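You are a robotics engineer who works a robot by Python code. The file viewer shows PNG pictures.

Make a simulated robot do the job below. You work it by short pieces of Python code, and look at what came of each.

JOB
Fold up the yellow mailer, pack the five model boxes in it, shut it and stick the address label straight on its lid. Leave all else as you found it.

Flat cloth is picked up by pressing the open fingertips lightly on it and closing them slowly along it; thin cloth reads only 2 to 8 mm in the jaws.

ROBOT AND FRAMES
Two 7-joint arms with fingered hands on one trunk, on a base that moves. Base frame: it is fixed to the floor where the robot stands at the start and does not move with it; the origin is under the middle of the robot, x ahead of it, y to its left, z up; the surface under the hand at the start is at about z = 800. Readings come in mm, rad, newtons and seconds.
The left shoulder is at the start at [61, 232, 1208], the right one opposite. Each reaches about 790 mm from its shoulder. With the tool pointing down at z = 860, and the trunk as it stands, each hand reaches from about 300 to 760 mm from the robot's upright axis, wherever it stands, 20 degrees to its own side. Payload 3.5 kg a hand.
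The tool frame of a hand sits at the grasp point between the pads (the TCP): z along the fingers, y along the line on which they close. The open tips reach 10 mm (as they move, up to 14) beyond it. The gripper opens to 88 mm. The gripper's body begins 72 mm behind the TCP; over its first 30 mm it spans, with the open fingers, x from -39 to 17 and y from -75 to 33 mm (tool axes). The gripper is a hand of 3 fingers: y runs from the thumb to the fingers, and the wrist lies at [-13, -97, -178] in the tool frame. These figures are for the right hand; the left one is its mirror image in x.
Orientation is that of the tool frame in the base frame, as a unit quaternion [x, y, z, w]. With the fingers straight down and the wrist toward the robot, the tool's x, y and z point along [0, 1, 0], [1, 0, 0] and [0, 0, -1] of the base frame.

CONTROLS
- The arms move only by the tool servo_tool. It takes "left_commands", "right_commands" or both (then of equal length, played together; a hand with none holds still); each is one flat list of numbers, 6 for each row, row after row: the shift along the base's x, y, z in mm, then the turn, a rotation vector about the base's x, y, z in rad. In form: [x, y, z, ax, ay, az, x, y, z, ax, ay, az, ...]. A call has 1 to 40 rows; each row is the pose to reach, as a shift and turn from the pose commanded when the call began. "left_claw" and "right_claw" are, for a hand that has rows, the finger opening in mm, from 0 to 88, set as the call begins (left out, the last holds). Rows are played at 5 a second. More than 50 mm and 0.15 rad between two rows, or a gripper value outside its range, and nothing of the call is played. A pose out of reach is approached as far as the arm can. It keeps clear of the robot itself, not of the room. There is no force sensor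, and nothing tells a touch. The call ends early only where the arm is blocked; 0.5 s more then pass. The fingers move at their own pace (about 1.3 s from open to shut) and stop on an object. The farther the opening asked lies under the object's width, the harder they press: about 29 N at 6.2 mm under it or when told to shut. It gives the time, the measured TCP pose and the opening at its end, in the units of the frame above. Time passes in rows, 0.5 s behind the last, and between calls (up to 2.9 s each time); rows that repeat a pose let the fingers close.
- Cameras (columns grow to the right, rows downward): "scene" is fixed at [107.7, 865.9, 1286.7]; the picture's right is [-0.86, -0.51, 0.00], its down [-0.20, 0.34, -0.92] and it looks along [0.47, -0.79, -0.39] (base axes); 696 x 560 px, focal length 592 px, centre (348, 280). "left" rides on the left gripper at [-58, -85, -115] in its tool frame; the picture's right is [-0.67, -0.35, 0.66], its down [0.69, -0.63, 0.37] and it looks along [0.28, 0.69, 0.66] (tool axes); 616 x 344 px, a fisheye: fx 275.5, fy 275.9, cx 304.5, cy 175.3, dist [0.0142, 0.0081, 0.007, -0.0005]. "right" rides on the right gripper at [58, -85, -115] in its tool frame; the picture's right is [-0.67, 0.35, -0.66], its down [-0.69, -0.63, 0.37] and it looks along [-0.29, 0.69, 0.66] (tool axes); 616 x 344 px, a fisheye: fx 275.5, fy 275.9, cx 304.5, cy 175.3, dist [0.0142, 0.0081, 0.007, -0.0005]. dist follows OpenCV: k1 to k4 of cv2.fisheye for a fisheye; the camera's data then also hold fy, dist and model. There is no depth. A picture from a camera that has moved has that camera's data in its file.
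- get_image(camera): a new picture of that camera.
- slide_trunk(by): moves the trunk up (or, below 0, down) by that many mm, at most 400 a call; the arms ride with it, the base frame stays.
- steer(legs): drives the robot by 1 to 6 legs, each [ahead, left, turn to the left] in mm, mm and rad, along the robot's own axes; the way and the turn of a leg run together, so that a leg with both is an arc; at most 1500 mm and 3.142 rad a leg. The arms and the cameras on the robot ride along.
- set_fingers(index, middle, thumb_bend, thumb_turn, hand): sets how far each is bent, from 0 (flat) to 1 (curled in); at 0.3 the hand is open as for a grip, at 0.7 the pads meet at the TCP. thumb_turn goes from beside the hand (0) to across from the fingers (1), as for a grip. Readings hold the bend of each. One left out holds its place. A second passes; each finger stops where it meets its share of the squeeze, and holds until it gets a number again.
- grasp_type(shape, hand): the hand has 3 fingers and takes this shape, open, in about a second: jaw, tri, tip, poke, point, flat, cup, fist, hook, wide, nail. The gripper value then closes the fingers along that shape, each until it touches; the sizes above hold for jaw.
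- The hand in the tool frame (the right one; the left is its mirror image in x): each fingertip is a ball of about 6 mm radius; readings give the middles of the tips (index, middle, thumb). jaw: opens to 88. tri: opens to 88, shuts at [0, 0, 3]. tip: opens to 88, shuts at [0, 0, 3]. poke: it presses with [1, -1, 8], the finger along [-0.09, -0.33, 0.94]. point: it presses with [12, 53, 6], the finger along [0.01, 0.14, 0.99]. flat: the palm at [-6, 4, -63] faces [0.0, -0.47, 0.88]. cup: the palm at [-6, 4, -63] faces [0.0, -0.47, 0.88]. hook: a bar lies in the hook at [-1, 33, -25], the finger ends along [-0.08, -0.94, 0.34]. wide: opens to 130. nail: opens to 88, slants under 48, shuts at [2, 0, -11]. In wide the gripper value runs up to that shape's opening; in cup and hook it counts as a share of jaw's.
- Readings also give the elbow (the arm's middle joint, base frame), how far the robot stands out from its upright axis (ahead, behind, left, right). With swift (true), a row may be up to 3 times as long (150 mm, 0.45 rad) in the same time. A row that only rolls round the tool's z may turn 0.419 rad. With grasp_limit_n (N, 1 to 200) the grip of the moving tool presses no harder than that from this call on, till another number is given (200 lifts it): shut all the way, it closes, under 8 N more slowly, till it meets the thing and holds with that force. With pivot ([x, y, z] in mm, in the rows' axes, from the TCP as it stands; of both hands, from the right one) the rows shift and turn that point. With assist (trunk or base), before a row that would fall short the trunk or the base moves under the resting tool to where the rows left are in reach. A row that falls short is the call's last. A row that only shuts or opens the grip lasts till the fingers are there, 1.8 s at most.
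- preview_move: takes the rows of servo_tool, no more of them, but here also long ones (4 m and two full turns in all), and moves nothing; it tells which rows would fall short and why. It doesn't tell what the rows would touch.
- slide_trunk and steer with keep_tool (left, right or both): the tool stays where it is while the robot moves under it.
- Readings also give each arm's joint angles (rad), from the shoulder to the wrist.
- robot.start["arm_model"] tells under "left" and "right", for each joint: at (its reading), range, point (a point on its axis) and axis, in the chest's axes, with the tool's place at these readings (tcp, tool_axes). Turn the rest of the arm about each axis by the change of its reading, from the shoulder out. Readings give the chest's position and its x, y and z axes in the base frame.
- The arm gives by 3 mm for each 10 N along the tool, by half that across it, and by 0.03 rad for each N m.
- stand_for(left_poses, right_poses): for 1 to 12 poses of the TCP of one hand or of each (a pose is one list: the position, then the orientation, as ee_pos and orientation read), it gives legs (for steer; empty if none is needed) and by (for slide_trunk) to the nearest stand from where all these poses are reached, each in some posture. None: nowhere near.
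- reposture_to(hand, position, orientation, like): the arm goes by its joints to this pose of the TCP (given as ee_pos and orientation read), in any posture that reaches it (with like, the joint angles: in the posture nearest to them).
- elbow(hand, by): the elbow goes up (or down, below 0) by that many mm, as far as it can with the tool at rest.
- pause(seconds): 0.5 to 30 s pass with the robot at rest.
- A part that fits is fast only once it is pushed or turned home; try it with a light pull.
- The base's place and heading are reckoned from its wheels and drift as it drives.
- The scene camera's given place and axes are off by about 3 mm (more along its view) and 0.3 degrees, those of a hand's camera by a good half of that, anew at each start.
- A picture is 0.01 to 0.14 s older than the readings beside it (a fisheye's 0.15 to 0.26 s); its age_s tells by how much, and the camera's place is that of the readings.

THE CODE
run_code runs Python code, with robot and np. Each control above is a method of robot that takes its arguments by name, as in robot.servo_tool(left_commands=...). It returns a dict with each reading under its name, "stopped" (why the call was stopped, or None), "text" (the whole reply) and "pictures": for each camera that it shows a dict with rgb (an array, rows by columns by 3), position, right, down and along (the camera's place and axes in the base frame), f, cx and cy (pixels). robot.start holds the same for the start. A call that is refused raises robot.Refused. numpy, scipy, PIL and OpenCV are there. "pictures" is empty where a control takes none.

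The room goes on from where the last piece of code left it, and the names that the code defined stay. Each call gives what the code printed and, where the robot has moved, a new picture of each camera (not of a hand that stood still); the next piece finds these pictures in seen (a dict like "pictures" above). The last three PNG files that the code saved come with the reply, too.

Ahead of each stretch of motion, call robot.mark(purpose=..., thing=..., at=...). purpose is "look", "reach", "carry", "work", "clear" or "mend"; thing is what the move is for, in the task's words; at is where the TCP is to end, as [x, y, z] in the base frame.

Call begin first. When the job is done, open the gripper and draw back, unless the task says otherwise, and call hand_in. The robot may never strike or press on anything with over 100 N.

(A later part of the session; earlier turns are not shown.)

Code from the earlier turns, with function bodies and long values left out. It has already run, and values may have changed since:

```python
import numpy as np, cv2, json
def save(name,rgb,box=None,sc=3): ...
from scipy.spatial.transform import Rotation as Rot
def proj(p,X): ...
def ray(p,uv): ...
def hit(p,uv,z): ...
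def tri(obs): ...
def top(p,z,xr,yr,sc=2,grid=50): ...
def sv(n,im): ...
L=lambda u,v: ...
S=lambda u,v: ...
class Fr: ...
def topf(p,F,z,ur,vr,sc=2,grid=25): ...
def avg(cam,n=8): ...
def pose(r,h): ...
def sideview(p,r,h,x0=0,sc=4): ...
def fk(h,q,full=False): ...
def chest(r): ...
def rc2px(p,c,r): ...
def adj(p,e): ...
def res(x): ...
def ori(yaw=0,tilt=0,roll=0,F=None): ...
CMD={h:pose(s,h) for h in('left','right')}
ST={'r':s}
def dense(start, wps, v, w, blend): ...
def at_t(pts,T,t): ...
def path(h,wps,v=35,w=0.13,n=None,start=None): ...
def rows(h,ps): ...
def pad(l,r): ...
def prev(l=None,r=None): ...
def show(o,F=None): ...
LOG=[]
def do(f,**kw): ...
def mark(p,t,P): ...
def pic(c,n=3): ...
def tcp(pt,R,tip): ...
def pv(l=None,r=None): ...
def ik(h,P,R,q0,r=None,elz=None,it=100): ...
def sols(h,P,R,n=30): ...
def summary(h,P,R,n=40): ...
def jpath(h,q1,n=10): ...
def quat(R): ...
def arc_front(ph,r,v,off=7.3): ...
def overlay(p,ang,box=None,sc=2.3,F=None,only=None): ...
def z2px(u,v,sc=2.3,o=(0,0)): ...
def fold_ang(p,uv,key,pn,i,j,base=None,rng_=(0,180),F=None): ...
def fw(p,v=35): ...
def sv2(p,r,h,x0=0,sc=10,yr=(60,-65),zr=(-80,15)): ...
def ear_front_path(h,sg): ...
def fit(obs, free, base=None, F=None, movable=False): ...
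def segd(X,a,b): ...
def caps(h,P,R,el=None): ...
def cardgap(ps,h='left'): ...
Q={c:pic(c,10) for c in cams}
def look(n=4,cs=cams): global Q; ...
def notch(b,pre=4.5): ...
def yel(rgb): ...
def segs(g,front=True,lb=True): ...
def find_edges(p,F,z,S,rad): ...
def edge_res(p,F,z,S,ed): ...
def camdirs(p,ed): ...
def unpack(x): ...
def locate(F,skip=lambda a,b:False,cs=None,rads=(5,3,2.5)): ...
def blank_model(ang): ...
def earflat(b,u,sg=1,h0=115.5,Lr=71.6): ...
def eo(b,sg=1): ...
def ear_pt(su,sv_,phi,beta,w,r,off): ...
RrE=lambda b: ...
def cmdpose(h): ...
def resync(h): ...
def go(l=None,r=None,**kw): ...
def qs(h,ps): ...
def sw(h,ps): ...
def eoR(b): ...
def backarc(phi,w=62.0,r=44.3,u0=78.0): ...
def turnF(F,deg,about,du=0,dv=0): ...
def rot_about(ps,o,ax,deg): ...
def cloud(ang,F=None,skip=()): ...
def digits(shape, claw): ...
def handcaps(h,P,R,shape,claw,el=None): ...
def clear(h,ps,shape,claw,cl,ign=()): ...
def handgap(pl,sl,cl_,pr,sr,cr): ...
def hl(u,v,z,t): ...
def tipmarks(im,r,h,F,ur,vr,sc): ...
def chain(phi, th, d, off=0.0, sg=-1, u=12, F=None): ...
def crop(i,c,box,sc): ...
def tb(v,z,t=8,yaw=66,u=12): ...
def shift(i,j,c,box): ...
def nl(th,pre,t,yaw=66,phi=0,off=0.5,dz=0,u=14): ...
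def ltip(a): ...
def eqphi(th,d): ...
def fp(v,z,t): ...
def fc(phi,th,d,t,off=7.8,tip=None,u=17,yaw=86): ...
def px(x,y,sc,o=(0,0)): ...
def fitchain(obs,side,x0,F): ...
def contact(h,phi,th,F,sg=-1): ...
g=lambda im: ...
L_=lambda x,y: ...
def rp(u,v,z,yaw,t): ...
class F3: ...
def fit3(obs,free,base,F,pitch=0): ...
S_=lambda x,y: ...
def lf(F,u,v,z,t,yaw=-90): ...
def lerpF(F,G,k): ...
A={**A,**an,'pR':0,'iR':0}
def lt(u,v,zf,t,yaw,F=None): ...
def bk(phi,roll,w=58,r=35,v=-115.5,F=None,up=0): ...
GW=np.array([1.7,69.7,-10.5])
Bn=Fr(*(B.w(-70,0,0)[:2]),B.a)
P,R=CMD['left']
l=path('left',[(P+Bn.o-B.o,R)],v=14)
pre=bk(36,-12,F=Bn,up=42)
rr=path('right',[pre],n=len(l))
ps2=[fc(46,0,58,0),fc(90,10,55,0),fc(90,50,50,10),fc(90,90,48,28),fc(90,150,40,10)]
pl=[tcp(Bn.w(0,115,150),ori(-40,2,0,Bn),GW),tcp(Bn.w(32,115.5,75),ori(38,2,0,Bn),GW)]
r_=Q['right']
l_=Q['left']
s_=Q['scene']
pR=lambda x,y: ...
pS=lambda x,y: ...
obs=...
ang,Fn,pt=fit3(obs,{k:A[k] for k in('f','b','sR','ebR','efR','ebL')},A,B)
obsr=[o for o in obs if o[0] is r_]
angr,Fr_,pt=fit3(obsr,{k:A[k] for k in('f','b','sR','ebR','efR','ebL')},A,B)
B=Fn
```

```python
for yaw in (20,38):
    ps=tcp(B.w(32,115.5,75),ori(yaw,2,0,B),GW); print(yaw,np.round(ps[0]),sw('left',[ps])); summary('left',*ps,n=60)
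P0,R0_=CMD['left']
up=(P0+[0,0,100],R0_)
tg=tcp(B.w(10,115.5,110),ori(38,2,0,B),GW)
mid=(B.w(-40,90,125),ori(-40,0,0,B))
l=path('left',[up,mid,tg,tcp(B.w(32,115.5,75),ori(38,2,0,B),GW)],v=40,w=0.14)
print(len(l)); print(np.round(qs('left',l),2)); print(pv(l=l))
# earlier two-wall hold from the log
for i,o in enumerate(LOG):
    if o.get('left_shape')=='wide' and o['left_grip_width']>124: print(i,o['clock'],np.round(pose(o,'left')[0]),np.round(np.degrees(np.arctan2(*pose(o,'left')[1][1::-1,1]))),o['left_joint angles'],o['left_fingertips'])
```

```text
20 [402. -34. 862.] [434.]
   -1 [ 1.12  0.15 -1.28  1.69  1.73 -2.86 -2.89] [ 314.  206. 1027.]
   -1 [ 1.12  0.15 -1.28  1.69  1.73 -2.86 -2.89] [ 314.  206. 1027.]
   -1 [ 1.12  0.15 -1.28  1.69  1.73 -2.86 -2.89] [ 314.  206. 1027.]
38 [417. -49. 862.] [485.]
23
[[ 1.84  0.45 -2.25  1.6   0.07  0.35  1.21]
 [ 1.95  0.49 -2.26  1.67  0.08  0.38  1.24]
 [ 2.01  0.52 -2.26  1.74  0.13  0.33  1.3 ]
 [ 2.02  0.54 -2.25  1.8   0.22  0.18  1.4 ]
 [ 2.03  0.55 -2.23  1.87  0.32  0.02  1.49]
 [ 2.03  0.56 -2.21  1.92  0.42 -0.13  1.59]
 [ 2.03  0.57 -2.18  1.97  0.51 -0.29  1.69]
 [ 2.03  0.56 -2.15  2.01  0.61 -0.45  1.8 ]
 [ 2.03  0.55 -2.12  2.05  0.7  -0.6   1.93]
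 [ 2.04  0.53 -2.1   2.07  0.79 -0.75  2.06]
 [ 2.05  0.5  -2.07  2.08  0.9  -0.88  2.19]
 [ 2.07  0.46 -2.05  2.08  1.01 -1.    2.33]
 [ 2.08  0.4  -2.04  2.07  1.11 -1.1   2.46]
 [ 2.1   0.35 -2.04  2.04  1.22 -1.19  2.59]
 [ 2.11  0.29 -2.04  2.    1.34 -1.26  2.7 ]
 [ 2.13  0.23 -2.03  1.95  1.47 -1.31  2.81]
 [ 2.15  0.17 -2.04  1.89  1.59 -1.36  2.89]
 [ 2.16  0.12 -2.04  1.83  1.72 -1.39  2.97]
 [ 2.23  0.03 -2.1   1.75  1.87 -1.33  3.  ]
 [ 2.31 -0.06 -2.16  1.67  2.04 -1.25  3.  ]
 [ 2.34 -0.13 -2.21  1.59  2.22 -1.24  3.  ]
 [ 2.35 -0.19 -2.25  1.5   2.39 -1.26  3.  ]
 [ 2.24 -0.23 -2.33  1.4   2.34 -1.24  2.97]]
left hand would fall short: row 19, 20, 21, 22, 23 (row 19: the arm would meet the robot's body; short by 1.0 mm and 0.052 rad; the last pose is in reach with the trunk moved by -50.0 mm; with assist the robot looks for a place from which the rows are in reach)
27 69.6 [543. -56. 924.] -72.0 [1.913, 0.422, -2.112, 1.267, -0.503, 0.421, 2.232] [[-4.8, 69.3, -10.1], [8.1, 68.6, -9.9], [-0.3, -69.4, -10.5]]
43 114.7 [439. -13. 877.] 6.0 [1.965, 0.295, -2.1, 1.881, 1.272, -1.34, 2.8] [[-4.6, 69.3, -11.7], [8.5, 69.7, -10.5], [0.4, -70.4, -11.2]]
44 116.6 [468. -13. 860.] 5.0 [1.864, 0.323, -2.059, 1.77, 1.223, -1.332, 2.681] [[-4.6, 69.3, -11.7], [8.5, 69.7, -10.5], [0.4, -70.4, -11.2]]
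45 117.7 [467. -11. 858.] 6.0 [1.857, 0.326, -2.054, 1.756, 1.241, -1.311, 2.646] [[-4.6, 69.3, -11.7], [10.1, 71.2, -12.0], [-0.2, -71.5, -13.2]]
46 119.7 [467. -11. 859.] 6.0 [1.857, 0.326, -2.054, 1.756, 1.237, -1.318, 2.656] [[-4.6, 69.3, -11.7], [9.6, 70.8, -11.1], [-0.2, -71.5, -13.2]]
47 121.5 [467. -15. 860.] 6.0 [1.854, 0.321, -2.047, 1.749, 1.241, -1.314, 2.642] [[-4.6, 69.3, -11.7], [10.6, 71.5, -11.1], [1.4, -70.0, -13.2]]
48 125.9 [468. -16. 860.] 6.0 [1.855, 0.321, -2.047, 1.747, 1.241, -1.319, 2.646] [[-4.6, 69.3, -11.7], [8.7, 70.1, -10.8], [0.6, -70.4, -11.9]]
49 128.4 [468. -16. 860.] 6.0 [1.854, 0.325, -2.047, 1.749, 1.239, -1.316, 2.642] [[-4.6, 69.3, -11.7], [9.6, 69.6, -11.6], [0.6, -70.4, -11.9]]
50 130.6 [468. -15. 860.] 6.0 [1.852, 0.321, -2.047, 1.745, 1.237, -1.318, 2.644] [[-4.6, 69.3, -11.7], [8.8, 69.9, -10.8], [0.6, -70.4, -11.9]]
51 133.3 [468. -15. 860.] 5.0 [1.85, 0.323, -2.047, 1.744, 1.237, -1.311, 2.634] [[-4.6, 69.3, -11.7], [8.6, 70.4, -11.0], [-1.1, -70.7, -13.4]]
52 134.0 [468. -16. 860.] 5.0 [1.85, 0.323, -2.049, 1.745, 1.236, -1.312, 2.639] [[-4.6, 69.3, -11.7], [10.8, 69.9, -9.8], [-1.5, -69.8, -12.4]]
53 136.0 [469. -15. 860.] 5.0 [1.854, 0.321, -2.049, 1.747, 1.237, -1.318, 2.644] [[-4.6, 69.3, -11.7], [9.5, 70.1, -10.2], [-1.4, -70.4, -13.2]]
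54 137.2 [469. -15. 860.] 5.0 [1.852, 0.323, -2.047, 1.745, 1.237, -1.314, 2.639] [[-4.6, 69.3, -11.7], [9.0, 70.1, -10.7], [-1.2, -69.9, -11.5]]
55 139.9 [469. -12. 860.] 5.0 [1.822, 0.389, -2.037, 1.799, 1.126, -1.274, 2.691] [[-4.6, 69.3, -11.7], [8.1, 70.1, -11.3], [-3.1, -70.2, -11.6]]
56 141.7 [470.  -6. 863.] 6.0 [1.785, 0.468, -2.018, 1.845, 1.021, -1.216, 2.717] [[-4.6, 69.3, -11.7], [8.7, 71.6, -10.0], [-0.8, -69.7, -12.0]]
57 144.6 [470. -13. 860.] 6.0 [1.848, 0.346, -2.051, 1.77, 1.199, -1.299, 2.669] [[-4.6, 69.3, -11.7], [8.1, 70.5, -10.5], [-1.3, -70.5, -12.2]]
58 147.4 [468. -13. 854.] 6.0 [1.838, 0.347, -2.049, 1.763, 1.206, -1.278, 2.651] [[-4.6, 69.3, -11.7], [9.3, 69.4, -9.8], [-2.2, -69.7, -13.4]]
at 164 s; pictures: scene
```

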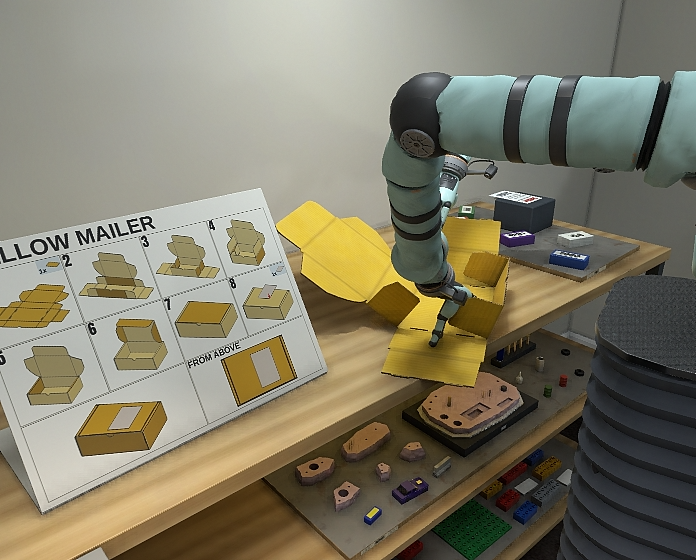

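```python
def PQ(ps): return [list(map(float,np.r_[P,Rot.from_matrix(R).as_quat()])) for P,R in ps]
BR=B
ps2=[fc(46,0,58,0),fc(90,10,55,0),fc(90,50,50,10),fc(90,90,48,28),fc(90,150,40,10)]
for yaw,roll in((38,0),(38,10),(38,-10),(34,0),(30,0),(20,0)):
    pl=[tcp(B.w(10,115.5,100),ori(yaw,2,roll,B),GW),tcp(B.w(32,115.5,75),ori(yaw,2,roll,B),GW)]
    o=robot.stand_for(left_poses=PQ(pl),right_poses=PQ(ps2))
    print(yaw,roll,sw('left',pl),o['text'][:200] if isinstance(o,dict) else o)
    P,R=pl[1]
    for q0 in ([2.0,0.0,-2.1,1.5,-0.8,1.3,-0.2],[1.7,0.0,-1.8,1.5,-1.2,1.5,-0.2]):
        q,ok,pts=ik('left',P,R,q0); print('   ',ok,np.round(q,2),np.round(pts[3]),np.round(pts[5]))
```

```text
38 0 [469. 485.] legs: [[0.0, -75.0, 0.0]]
by: -200.0
    True [ 2.23 -0.22 -2.33  1.4  -1.49  1.24 -0.85] [ 277.   31. 1270.] [ 344. -123. 1036.]
    True [ 2.08 -0.1  -2.16  1.41 -1.83  1.48 -0.87] [ 310.   66. 1251.] [ 344. -123. 1037.]
38 10 [497. 512.] legs: [[0.0, -75.0, 0.0]]
by: -200.0
    True [ 2.16 -0.24 -2.32  1.23 -1.45  1.44 -1.17] [ 284.   32. 1250.] [ 367. -141. 1036.]
    True [ 2.03 -0.15 -2.17  1.24 -1.74  1.62 -1.17] [ 308.   59. 1234.] [ 367. -141. 1036.]
38 -10 [444. 460.] legs: [[0.0, -75.0, 0.0]]
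by: -200.0
    True [ 2.32 -0.25 -2.36  1.54 -1.57  1.06 -0.51] [ 263.   20. 1284.] [ 321. -105. 1032.]
    True [ 2.13 -0.09 -2.19  1.54 -1.93  1.36 -0.56] [ 306.   64. 1264.] [ 321. -105. 1032.]
34 0 [458. 474.] legs: [[0.0, -75.0, 0.0]]
by: -200.0
    True [ 2.26 -0.21 -2.32  1.46 -1.53  1.18 -0.82] [ 275.   31. 1277.] [ 335. -115. 1036.]
    True [ 2.09 -0.09 -2.16  1.47 -1.87  1.44 -0.85] [ 311.   68. 1257.] [ 335. -115. 1036.]
30 0 [447. 463.] legs: [[0.0, -75.0, 0.0]]
by: -200.0
    True [ 2.28 -0.21 -2.33  1.53 -1.57  1.13 -0.79] [ 273.   31. 1284.] [ 327. -106. 1036.]
    True [ 2.11 -0.07 -2.16  1.53 -1.91  1.4  -0.83] [ 311.   71. 1263.] [ 327. -106. 1036.]
20 0 [418. 434.] legs: [[0.0, -75.0, 0.0]]
by: -200.0
    True [ 2.34 -0.2  -2.35  1.67 -1.69  0.99 -0.69] [ 266.   29. 1298.] [ 309.  -81. 1036.]
    True [ 2.14 -0.03 -2.18  1.68 -2.02  1.31 -0.78] [ 311.   77. 1276.] [ 309.  -81. 1036.]
at 164 s; pictures: scene
```

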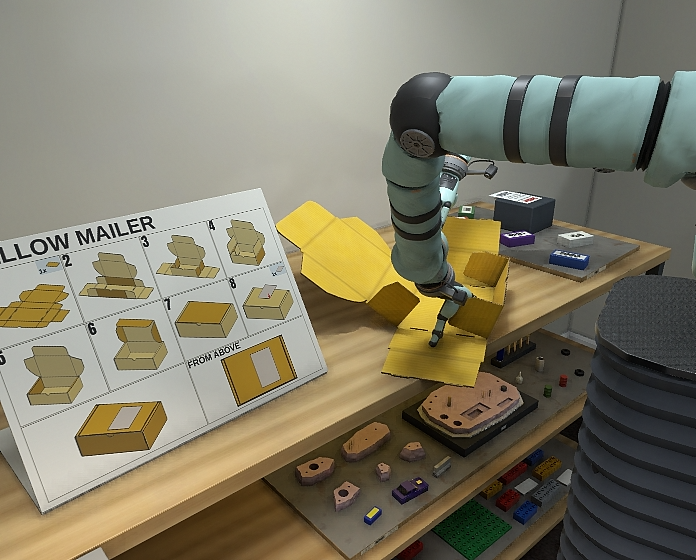

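```python
TH=np.array([-0.4,-70.6,-11.4]); GR=np.array([-2,69.6,-11.2])
def rh(phi,t,yaw=-38,v=-30,press=0,lean=10,tip=None,F=None,du=0):
    F=F or B; f=np.radians(phi); a=np.radians(lean)
    c=F.w(-77-72.5*np.cos(f)-6*np.sin(a)+du,v,0.85+72.5*np.sin(f)+6*np.cos(a)-press)
    return tcp(c,ori(yaw,t,0,F),TH if tip is None else tip)
hov=rh(72.7,10,press=-16)
P0,R0_=CMD['right']
mid=(B.w(5,-100,125),ori(25,5,-5,B))
rr=path('right',[mid,hov],v=40,w=0.14)
print(len(rr),pv(r=rr+[rh(72.7,10),rh(90,10),rh(90,0)]))
print(np.round(qs('right',rr)[::3],2))
print(clear('right',rr,'wide',np.minimum(50+12*np.arange(1,len(rr)+1),130),cloud(A)))
print(handgap([CMD['left']],'wide',116,rr+[rh(90,10)],'wide',130))
for p in (rh(90,10),rh(90,0)): print(np.round(B.l(p[0]+p[1]@GR),1))
sv('t.png',topf(Q['right'],B,70,(-140,-60),(-125,125),sc=5,grid=10))
sv('t2.png',topf(Q['left'],B,70,(-140,-60),(-125,125),sc=5,grid=10))
```

```text
16 every row is in reach
[[ 0.85  0.93 -0.64  1.49  2.1  -1.45 -0.82]
 [ 0.74  1.05 -0.63  1.75  1.8  -1.16 -0.35]
 [ 0.68  1.12 -0.64  1.98  1.39 -1.08  0.32]
 [ 0.59  1.06 -0.64  2.16  1.01 -1.31  1.03]
 [ 0.53  0.89 -0.66  2.26  0.83 -1.78  1.6 ]
 [ 0.45  0.62 -0.65  2.26  0.78 -2.31  2.06]]
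[(39, 'th1', 'iR'), (41, 'th1', 'iR'), (44, 'th1', 'iR'), (48, 'th1', 'iR'), (54, 'th1', 'iR'), (51, 'th1', 'efR'), (48, 'th1', 'efR'), (46, 'th1', 'efR'), (41, 'th1', 'efR'), (39, 'th1', 'efR'), (39, 'th1', 'f'), (32, 'th1', 'f'), (27, 'th1', 'f'), (22, 'th1', 'f'), (17, 'th1', 'f'), (13, 'th1', 'f')]
[(136, 'palm2', 'ix1'), (138, 'palm2', 'ix1'), (141, 'palm2', 'ix1'), (145, 'palm2', 'ix1'), (150, 'palm2', 'ix1'), (154, 'palm2', 'ix1'), (159, 'palm2', 'ix1'), (164, 'palm2', 'ix1'), (166, 'palm2', 'ix1'), (168, 'palm2', 'ix1'), (156, 'md2', 'th1'), (145, 'md2', 'th1'), (134, 'md2', 'th1'), (124, 'md2', 'th1'), (113, 'ix2', 'th1'), (103, 'ix2', 'th1'), (88, 'md2', 'th1')]
[  29.8 -116.3  103.4]
[  31.5 -117.6   79.1]
at 164 s; pictures: scene, t.png, t2.png
```

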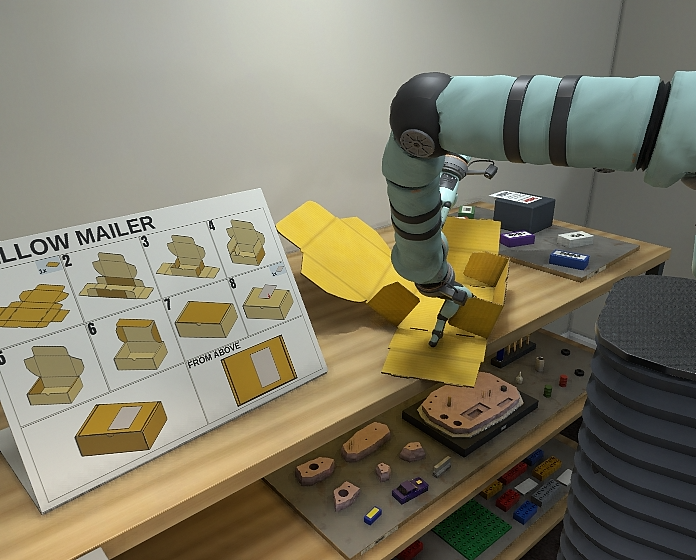

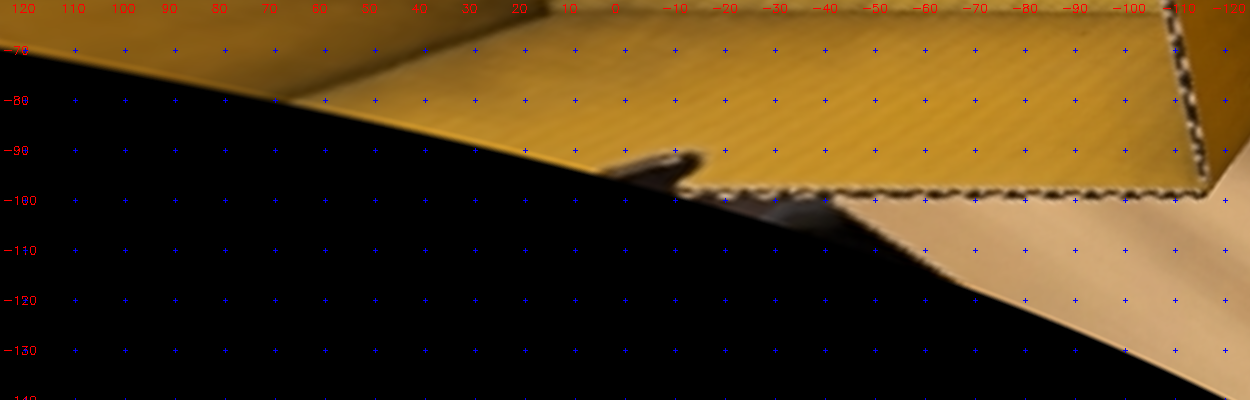

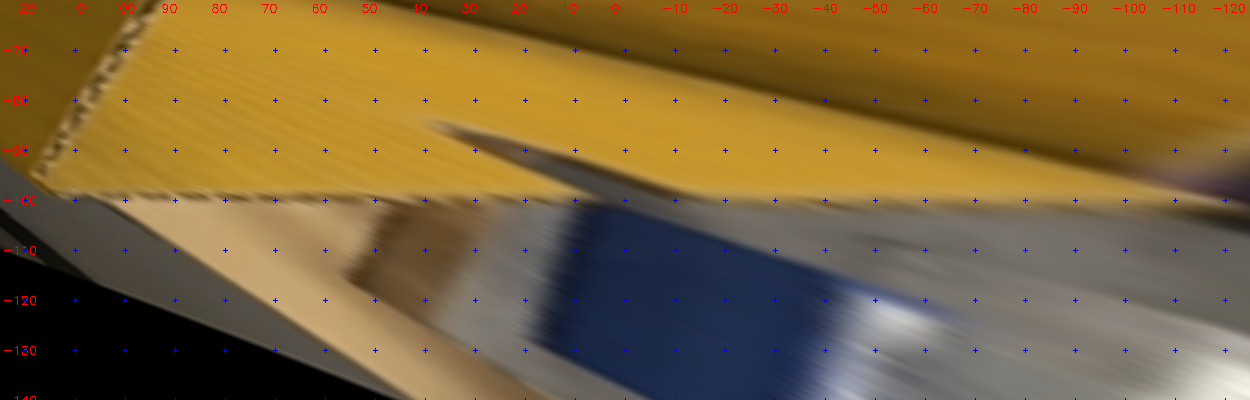

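```python
mark('reach','top edge of the front wall of the yellow mailer',hov[0])
o=go(None,rr,rc=130)
look()
im=topf(Q['right'],B,70,(-140,-40),(-125,60),sc=6,grid=10); tipmarks(im,ST['r'],'right',B,(-140,-40),(-125,60),6); sv('t.png',im)
sv('r.png',overlay(Q['right'],A,None,2.3))
sv('l.png',overlay(Q['left'],A,None,2.3))
```

```text
t 168.2 stopped None
left tcp(box) [-2.200e+01  1.018e+02  1.000e-01] err [ 2.1 -3.4  4.1] [-1.5  0.5  0.4] w 120.8 wide [0.2, 0.21, 0.0, 1.0]
   tips tool [[-5.4, 63.4, -5.9], [8.9, 64.4, -6.0], [0.5, -68.6, -11.5]] box [[-55.2, 47.8, 8.2], [-42.9, 40.5, 8.4], [9.3, 163.3, 9.1]]
   q [1.723, 0.436, -2.218, 1.525, 0.051, 0.342, 1.155] elbow [365.5, 245.0, 1201.8]
right tcp(box) [-44.3 -73.7  91.8] err [-1.2  0.  -1.2] [-0.  -0.3  0.2] w 129.5 wide [0.13, 0.15, 0.0, 1.0]
   tips tool [[4.9, 69.4, -12.4], [-9.7, 71.6, -11.0], [-0.2, -71.1, -13.1]] box [[10.9, -110.4, 116.4], [3.9, -123.4, 115.3], [-101.5, -29.5, 92.0]]
   q [0.421, 0.583, -0.62, 2.271, 0.74, -2.314, 2.018] elbow [167.8, -377.3, 942.5]
chest [3.0, 0.4, 1183.8] [-1.4, 4.1, 0.002]
at 168 s; pictures: scene, right, t.png, r.png, l.png
```

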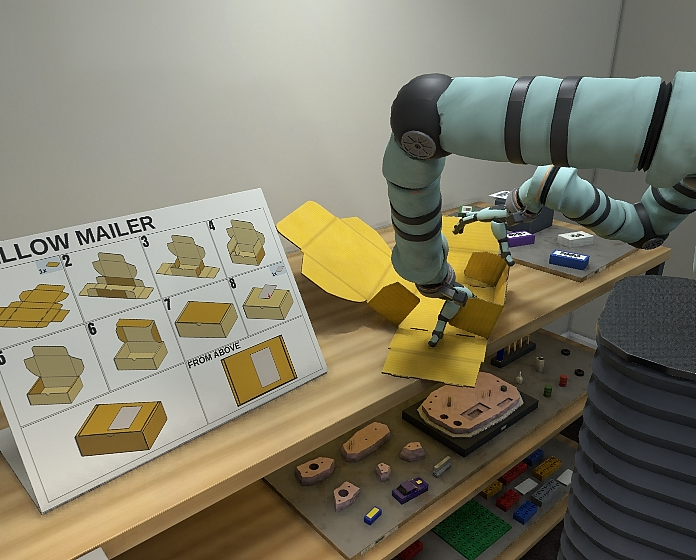

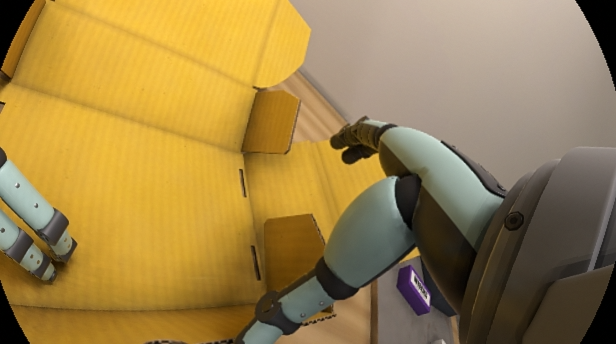

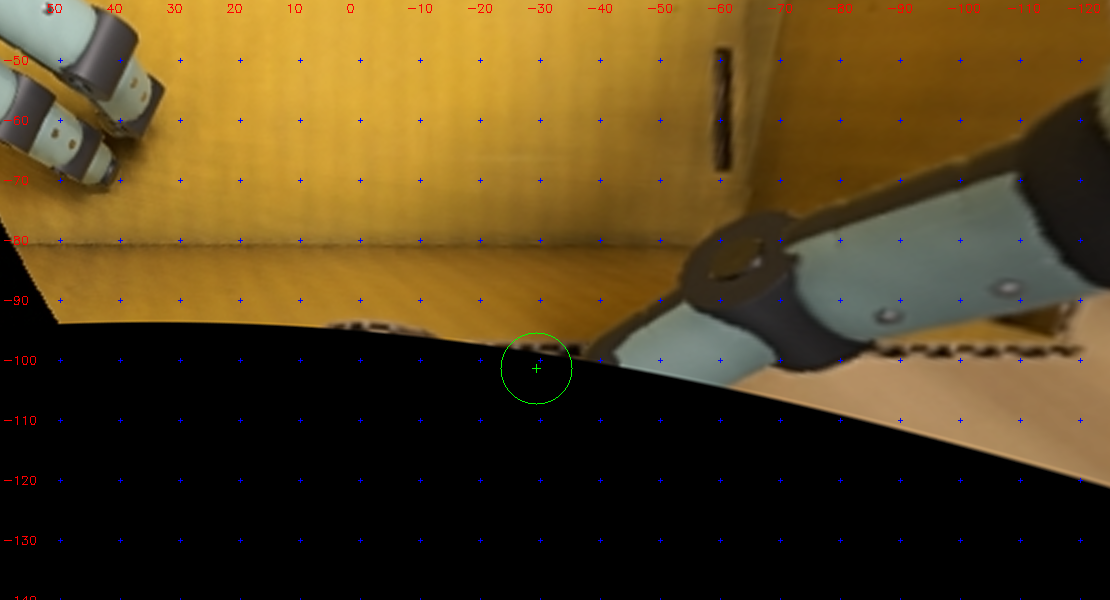

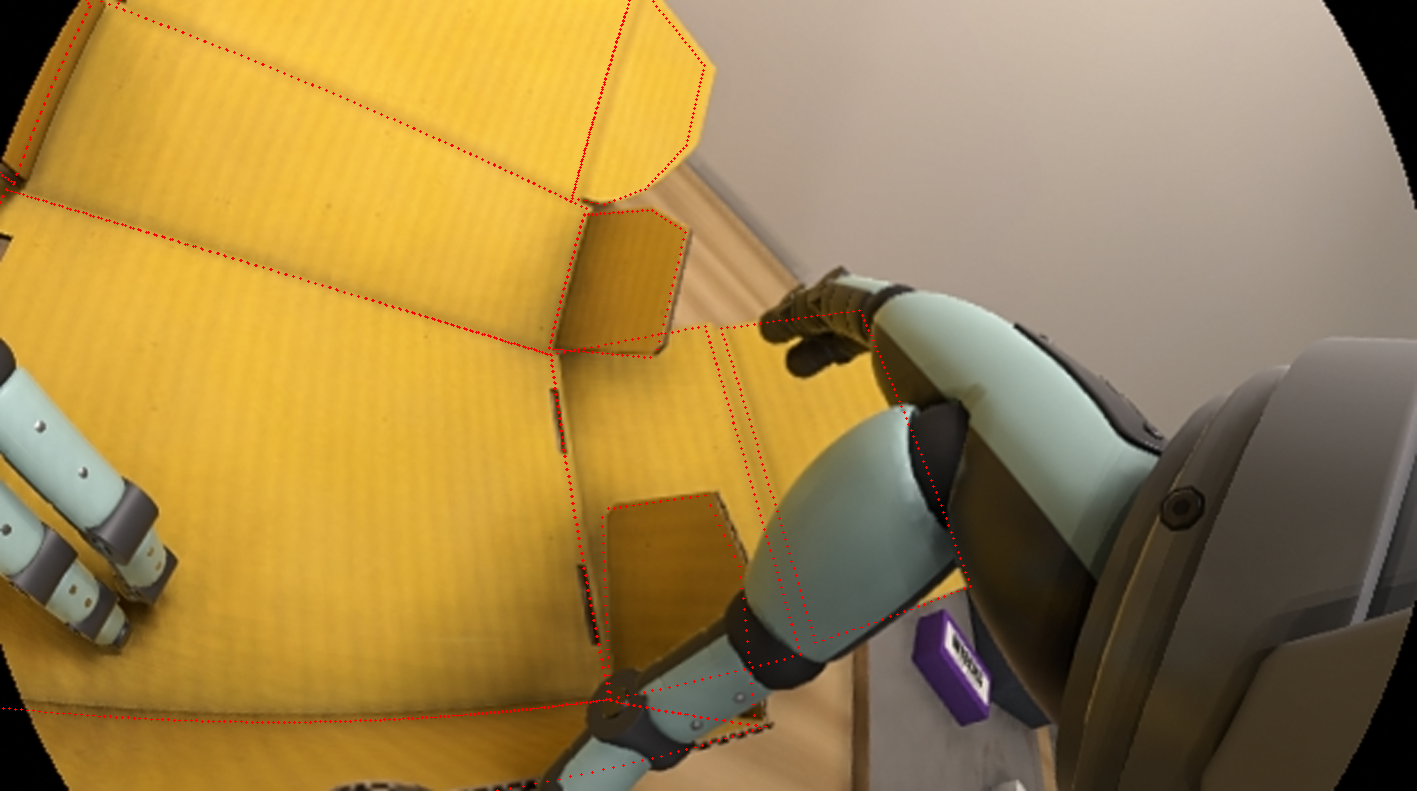

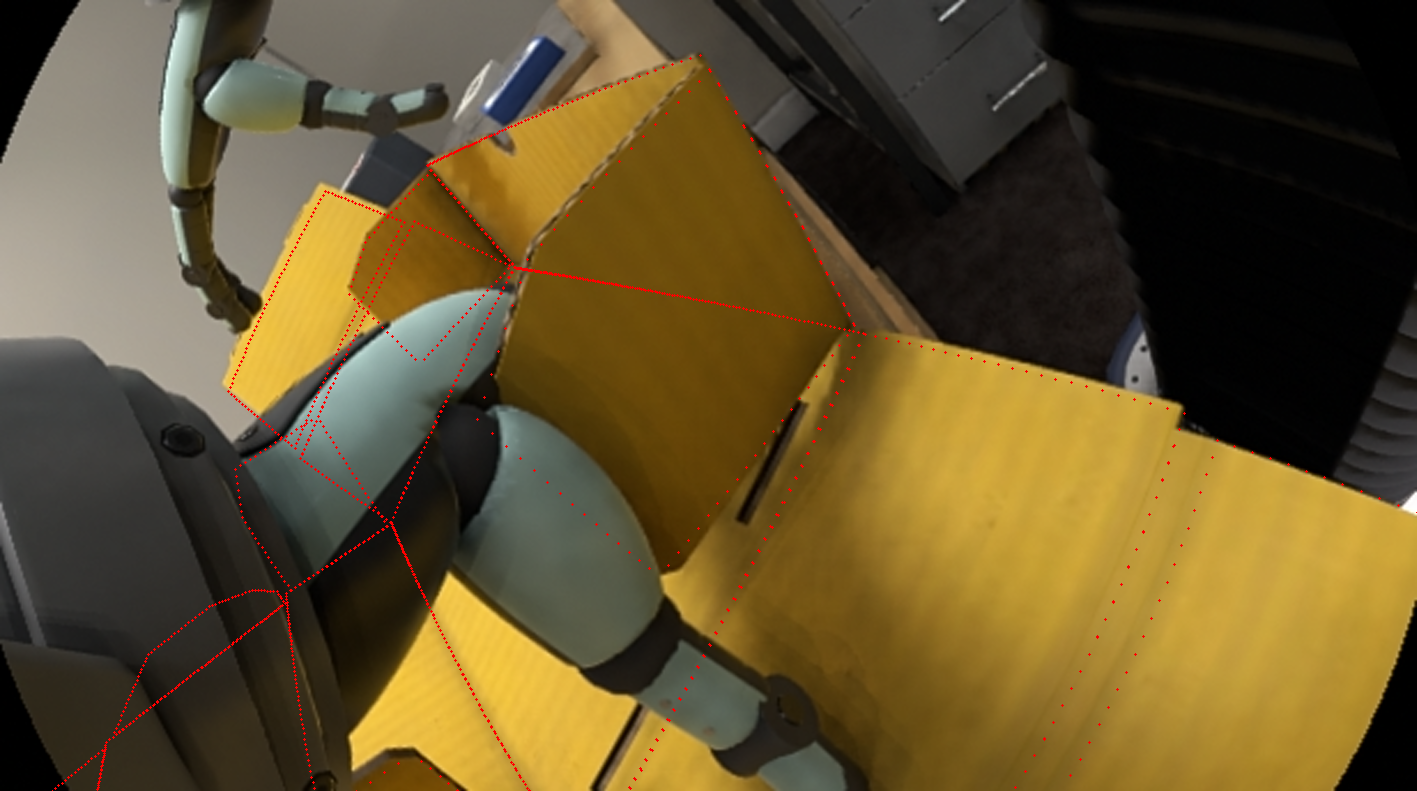

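```python
TH=np.array([-0.2,-71.1,-13.1]); GR=np.array([-2.4,70.5,-11.7])
cR=CMD['right'][0]-pose(ST['r'],'right')[0]; print(cR)
def rhc(*a,**k):
    P,R=rh(*a,**k); return (P+cR,R)
rr=path('right',[rhc(72.9,10,press=-6),rhc(72.9,10,press=1.8)+(4,)],v=10)
mark('reach','top edge of the front wall of the yellow mailer',rr[-1][0])
o=go(None,rr)
look()
im=topf(Q['right'],B,70,(-140,-40),(-125,60),sc=6,grid=10); tipmarks(im,ST['r'],'right',B,(-140,-40),(-125,60),6); sv('t.png',im)
save('l.png',Q['left']['rgb'],(130,0,290,110),7)
save('s.png',Q['scene']['rgb'],(460,220,560,320),9)
```

```text
[1.21941739 0.26555694 1.21175744]
t 169.5 stopped None
left tcp(box) [-20.2 104.2   1.6] err [ 3.9 -0.9  5.6] [-1.4  0.2  0.3] w 117.7 wide [0.2, 0.2, 0.0, 1.0]
   tips tool [[-5.4, 63.4, -5.9], [9.5, 64.5, -6.1], [0.2, -67.6, -8.5]] box [[-53.5, 50.2, 9.4], [-40.7, 42.6, 9.8], [10.4, 164.7, 8.0]]
   q [1.728, 0.431, -2.225, 1.524, 0.051, 0.34, 1.161] elbow [367.9, 243.6, 1204.1]
right tcp(box) [-41.3 -75.7  75.5] err [-0.2 -1.3  0.6] [0.1 0.  0.3] w 129.7 wide [0.13, 0.15, 0.0, 1.0]
   tips tool [[4.9, 69.4, -12.4], [-9.7, 71.6, -11.0], [-0.2, -71.1, -13.1]] box [[14.1, -112.3, 99.7], [7.1, -125.4, 98.7], [-98.6, -31.6, 76.1]]
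   q [0.422, 0.616, -0.667, 2.227, 0.691, -2.222, 2.019] elbow [163.6, -391.2, 944.1]
chest [3.5, -0.3, 1183.8] [-1.4, 4.1, 0.002]
at 169 s; pictures: scene, right, t.png, l.png, s.png
```

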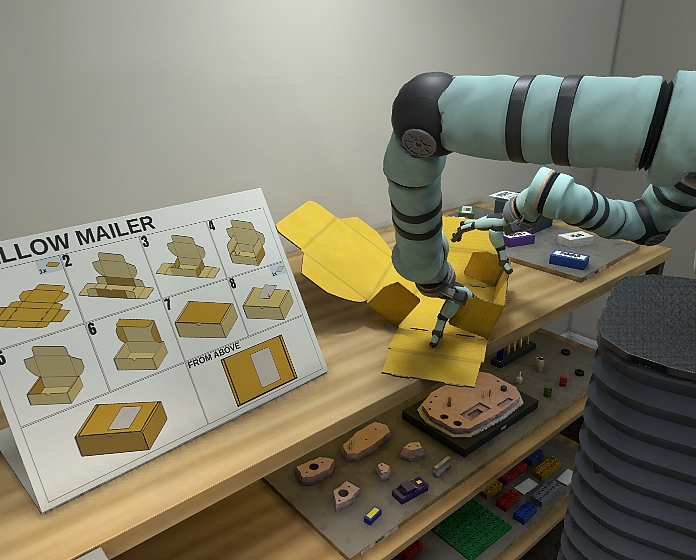

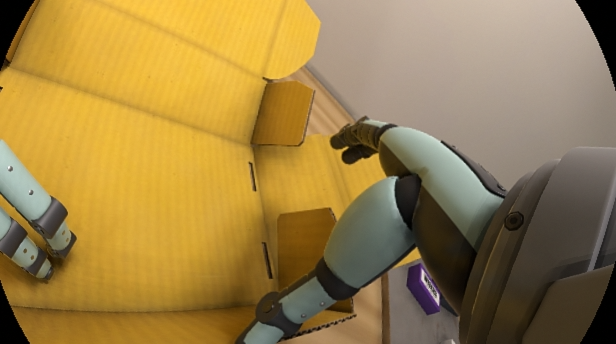

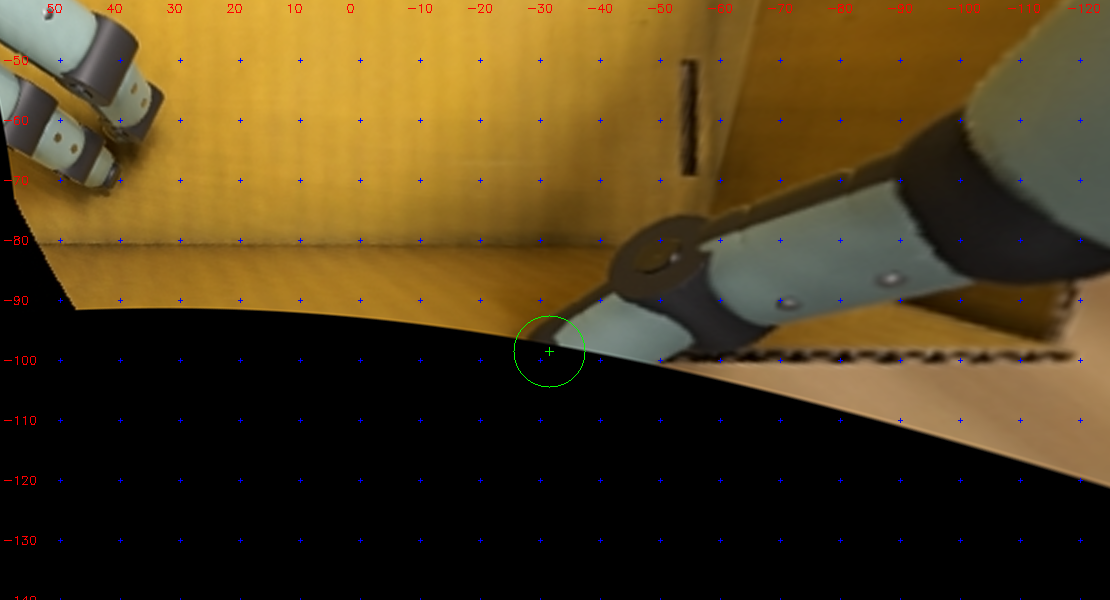

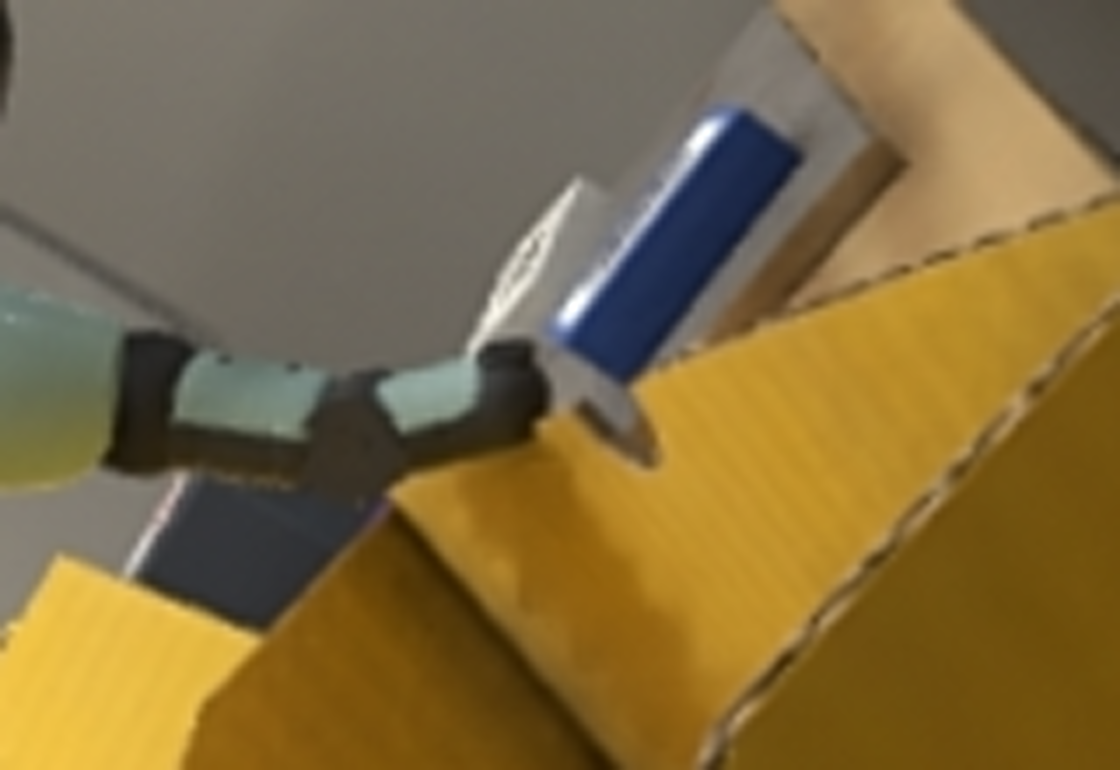

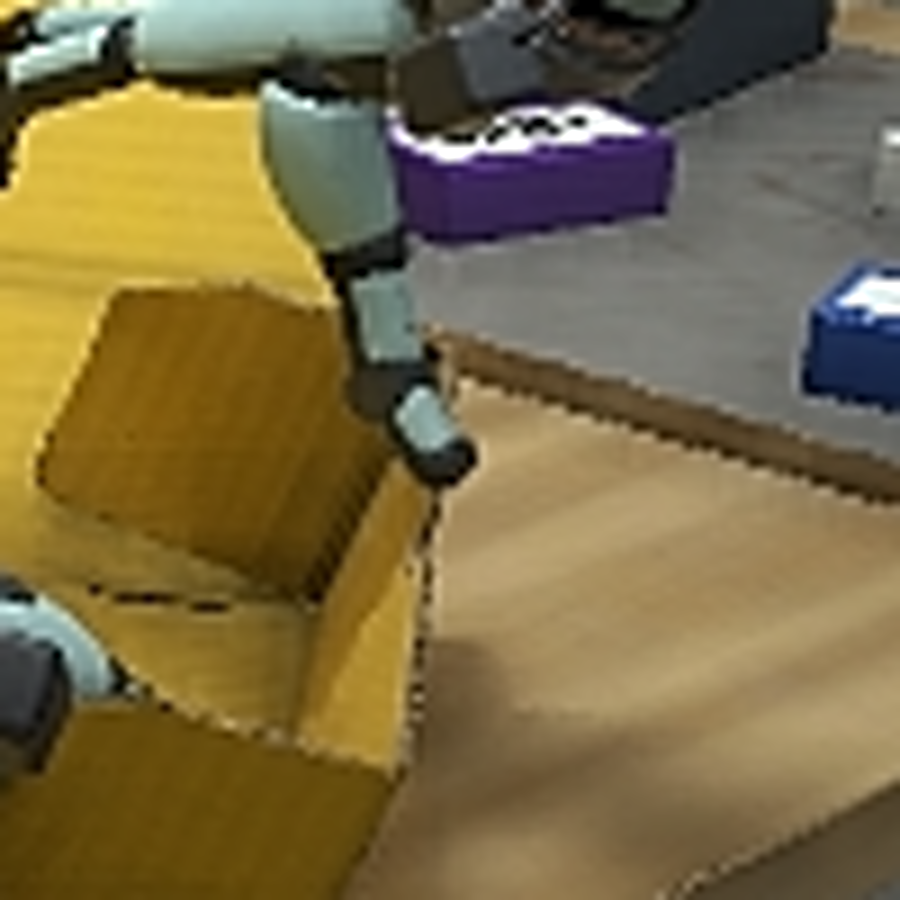

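```python
P1,R1=CMD['right']
def arcf(phi,pr):
    f=np.radians(phi); f0=np.radians(72.4)
    d=np.array([-72.5*(np.cos(f)-np.cos(f0))+pr*np.cos(f),0,72.5*(np.sin(f)-np.sin(f0))-pr*np.sin(f)])
    return (P1+B.R@d,R1)
rr=[arcf(73.5,1.2),arcf(77,1.6),arcf(82,2),arcf(86.5,2.4),arcf(89.5,3),arcf(89.7,4.5)]
mark('work','front wall of the yellow mailer: stand it upright and hold it',rr[-1][0])
o=go(None,rr)
look()
im=topf(Q['right'],B,73.3,(-120,-20),(-125,60),sc=6,grid=10); tipmarks(im,ST['r'],'right',B,(-120,-20),(-125,60),6); sv('t.png',im)
A['f']=90
sv('l.png',overlay(Q['left'],A,(100,0,450,260),3.5))
save('s.png',Q['scene']['rgb'],(440,220,540,320),9)
```

```text
t 171.2 stopped None
left tcp(box) [-22.3 103.2   0.8] err [ 1.8 -2.   4.8] [-1.3  0.3  0.4] w 117.5 wide [0.2, 0.21, 0.0, 1.0]
   tips tool [[-5.4, 63.4, -5.9], [8.5, 64.1, -4.4], [0.7, -66.1, -9.3]] box [[-55.5, 49.2, 8.7], [-43.4, 42.3, 7.3], [8.0, 162.2, 8.0]]
   q [1.731, 0.433, -2.224, 1.529, 0.052, 0.339, 1.164] elbow [367.3, 239.8, 1205.0]
right tcp(box) [-19.5 -73.4  72.9] err [-0.1  1.  -0.9] [-0.1 -0.2  0.2] w 129.6 wide [0.13, 0.15, 0.0, 1.0]
   tips tool [[4.9, 69.4, -12.4], [-9.7, 71.6, -11.0], [-0.2, -71.1, -13.1]] box [[35.7, -110.1, 97.4], [28.6, -123.1, 96.4], [-76.7, -29.2, 73.2]]
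   q [0.482, 0.604, -0.681, 2.154, 0.691, -2.187, 2.009] elbow [181.9, -384.2, 950.0]
chest [2.9, -0.7, 1183.3] [-1.4, 4.1, 0.002]
at 171 s; pictures: scene, right, t.png, l.png, s.png
```

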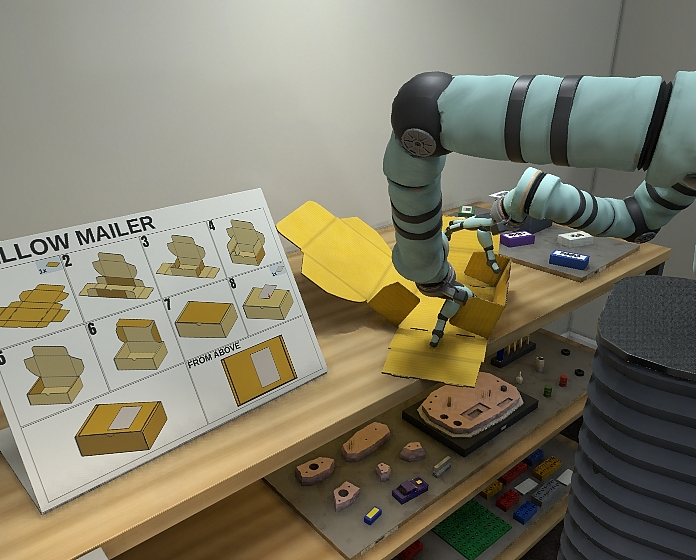

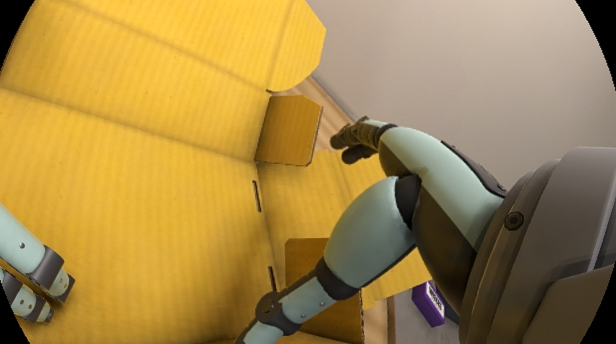

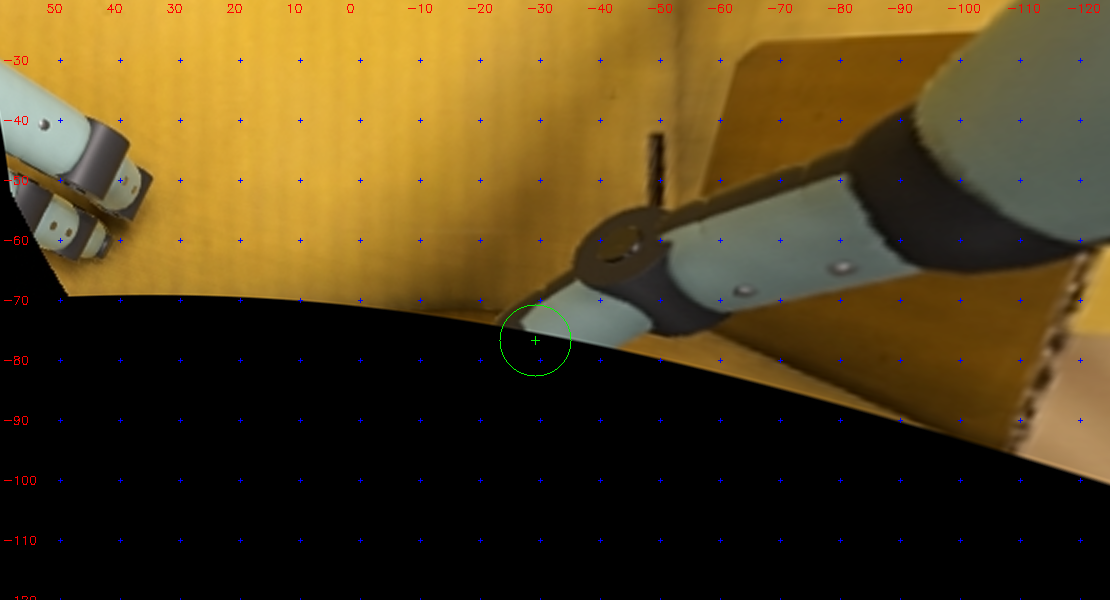

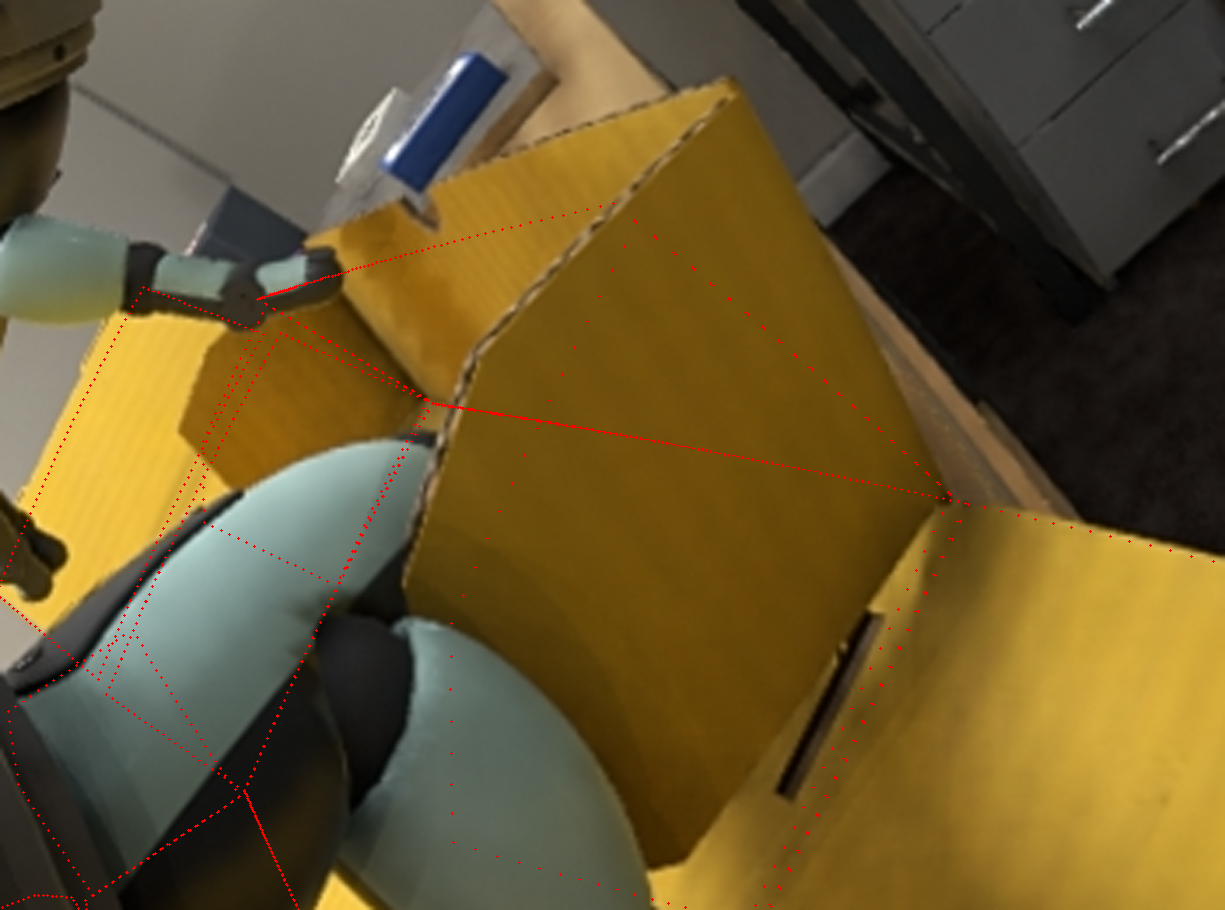

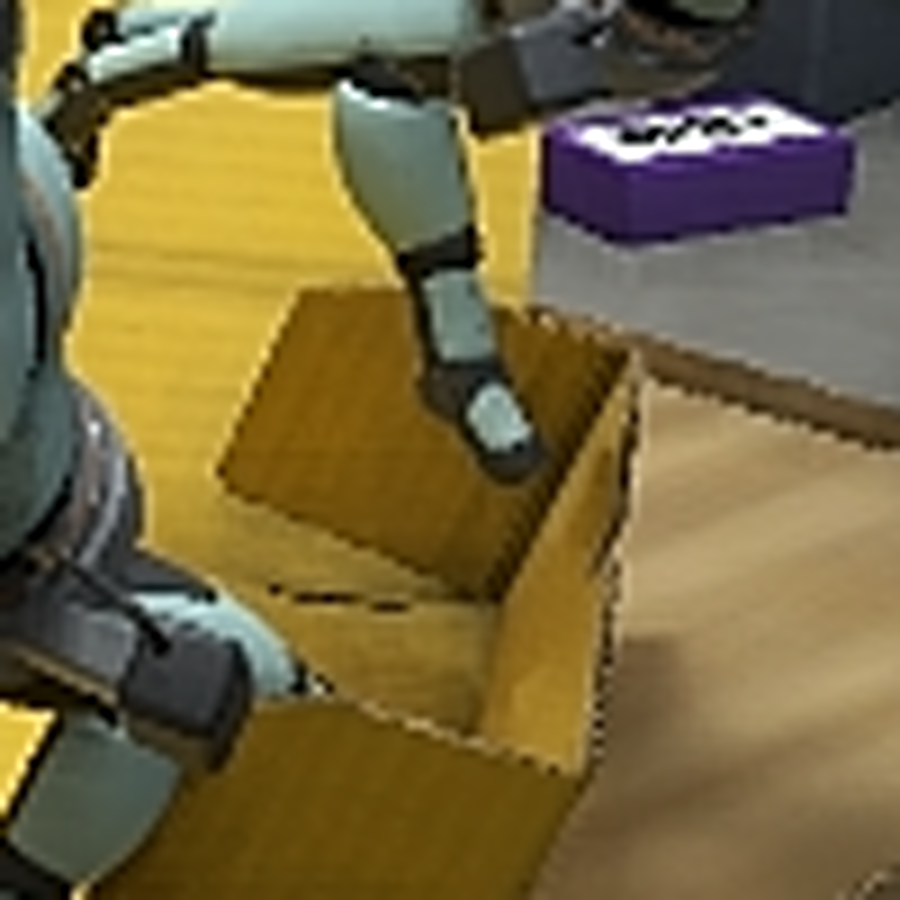

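```python
pL=lambda x,y:(np.array([x,y])+.5)/3.5-.5+[100,0]
pS=lambda x,y:(np.array([x,y])+.5)/9-.5+[440,220]
obs=[(Q['left'],pL(731,80),'f',2),(Q['left'],pL(308,241),'f',1),(Q['left'],pL(950,497),'base',1),(Q['scene'],pS(634,348),'f',1),(Q['scene'],pS(586,778),'f',2),(Q['scene'],pS(497,598),'base',0)]
ang,Fn,pt=fit3(obs,{'f':72},A,B)
A['f']=ang['f']
def rw(phi,t,rad,lat=1.4,yaw=-38,v=-30,F=None):
    # thumb ball: rad mm beyond contact along the wall, lat mm outside its mid plane
    F=F or B; f=np.radians(phi); e=np.array([-np.cos(f),np.sin(f)]); n=np.array([-np.sin(f),-np.cos(f)])
    c=np.array([-77,0.85])+(72.5+6+rad)*e+lat*n
    return tcp(F.w(c[0],v,c[1]),ori(yaw,t,0,F),TH)
hov=rw(71.5,19,8)
rr=path('right',[tcp(B.w(-86,-30,86),ori(-38,13,0,B),TH),tcp(B.w(-98,-30,86),ori(-38,17,0,B),TH),hov],v=12,w=0.06)
print(len(rr),pv(r=rr+[rw(71.5,19,-3),rw(90,10,-5)]),clear('right',rr,'wide',130,cloud(A)))
```

```text
{'f': 70.8} [ 0.2 -4.7 -0.  -0.6] res [-0.7 -0.4  0.4  0.3  0.2  0.4  0.3  0.3  0.7 -0.2 -0.3  1.9]
4 every row is in reach [(16, 'th1', 'f'), (13, 'th1', 'f'), (8, 'th1', 'f'), (3, 'th1', 'f')]
at 171 s; pictures: scene
```

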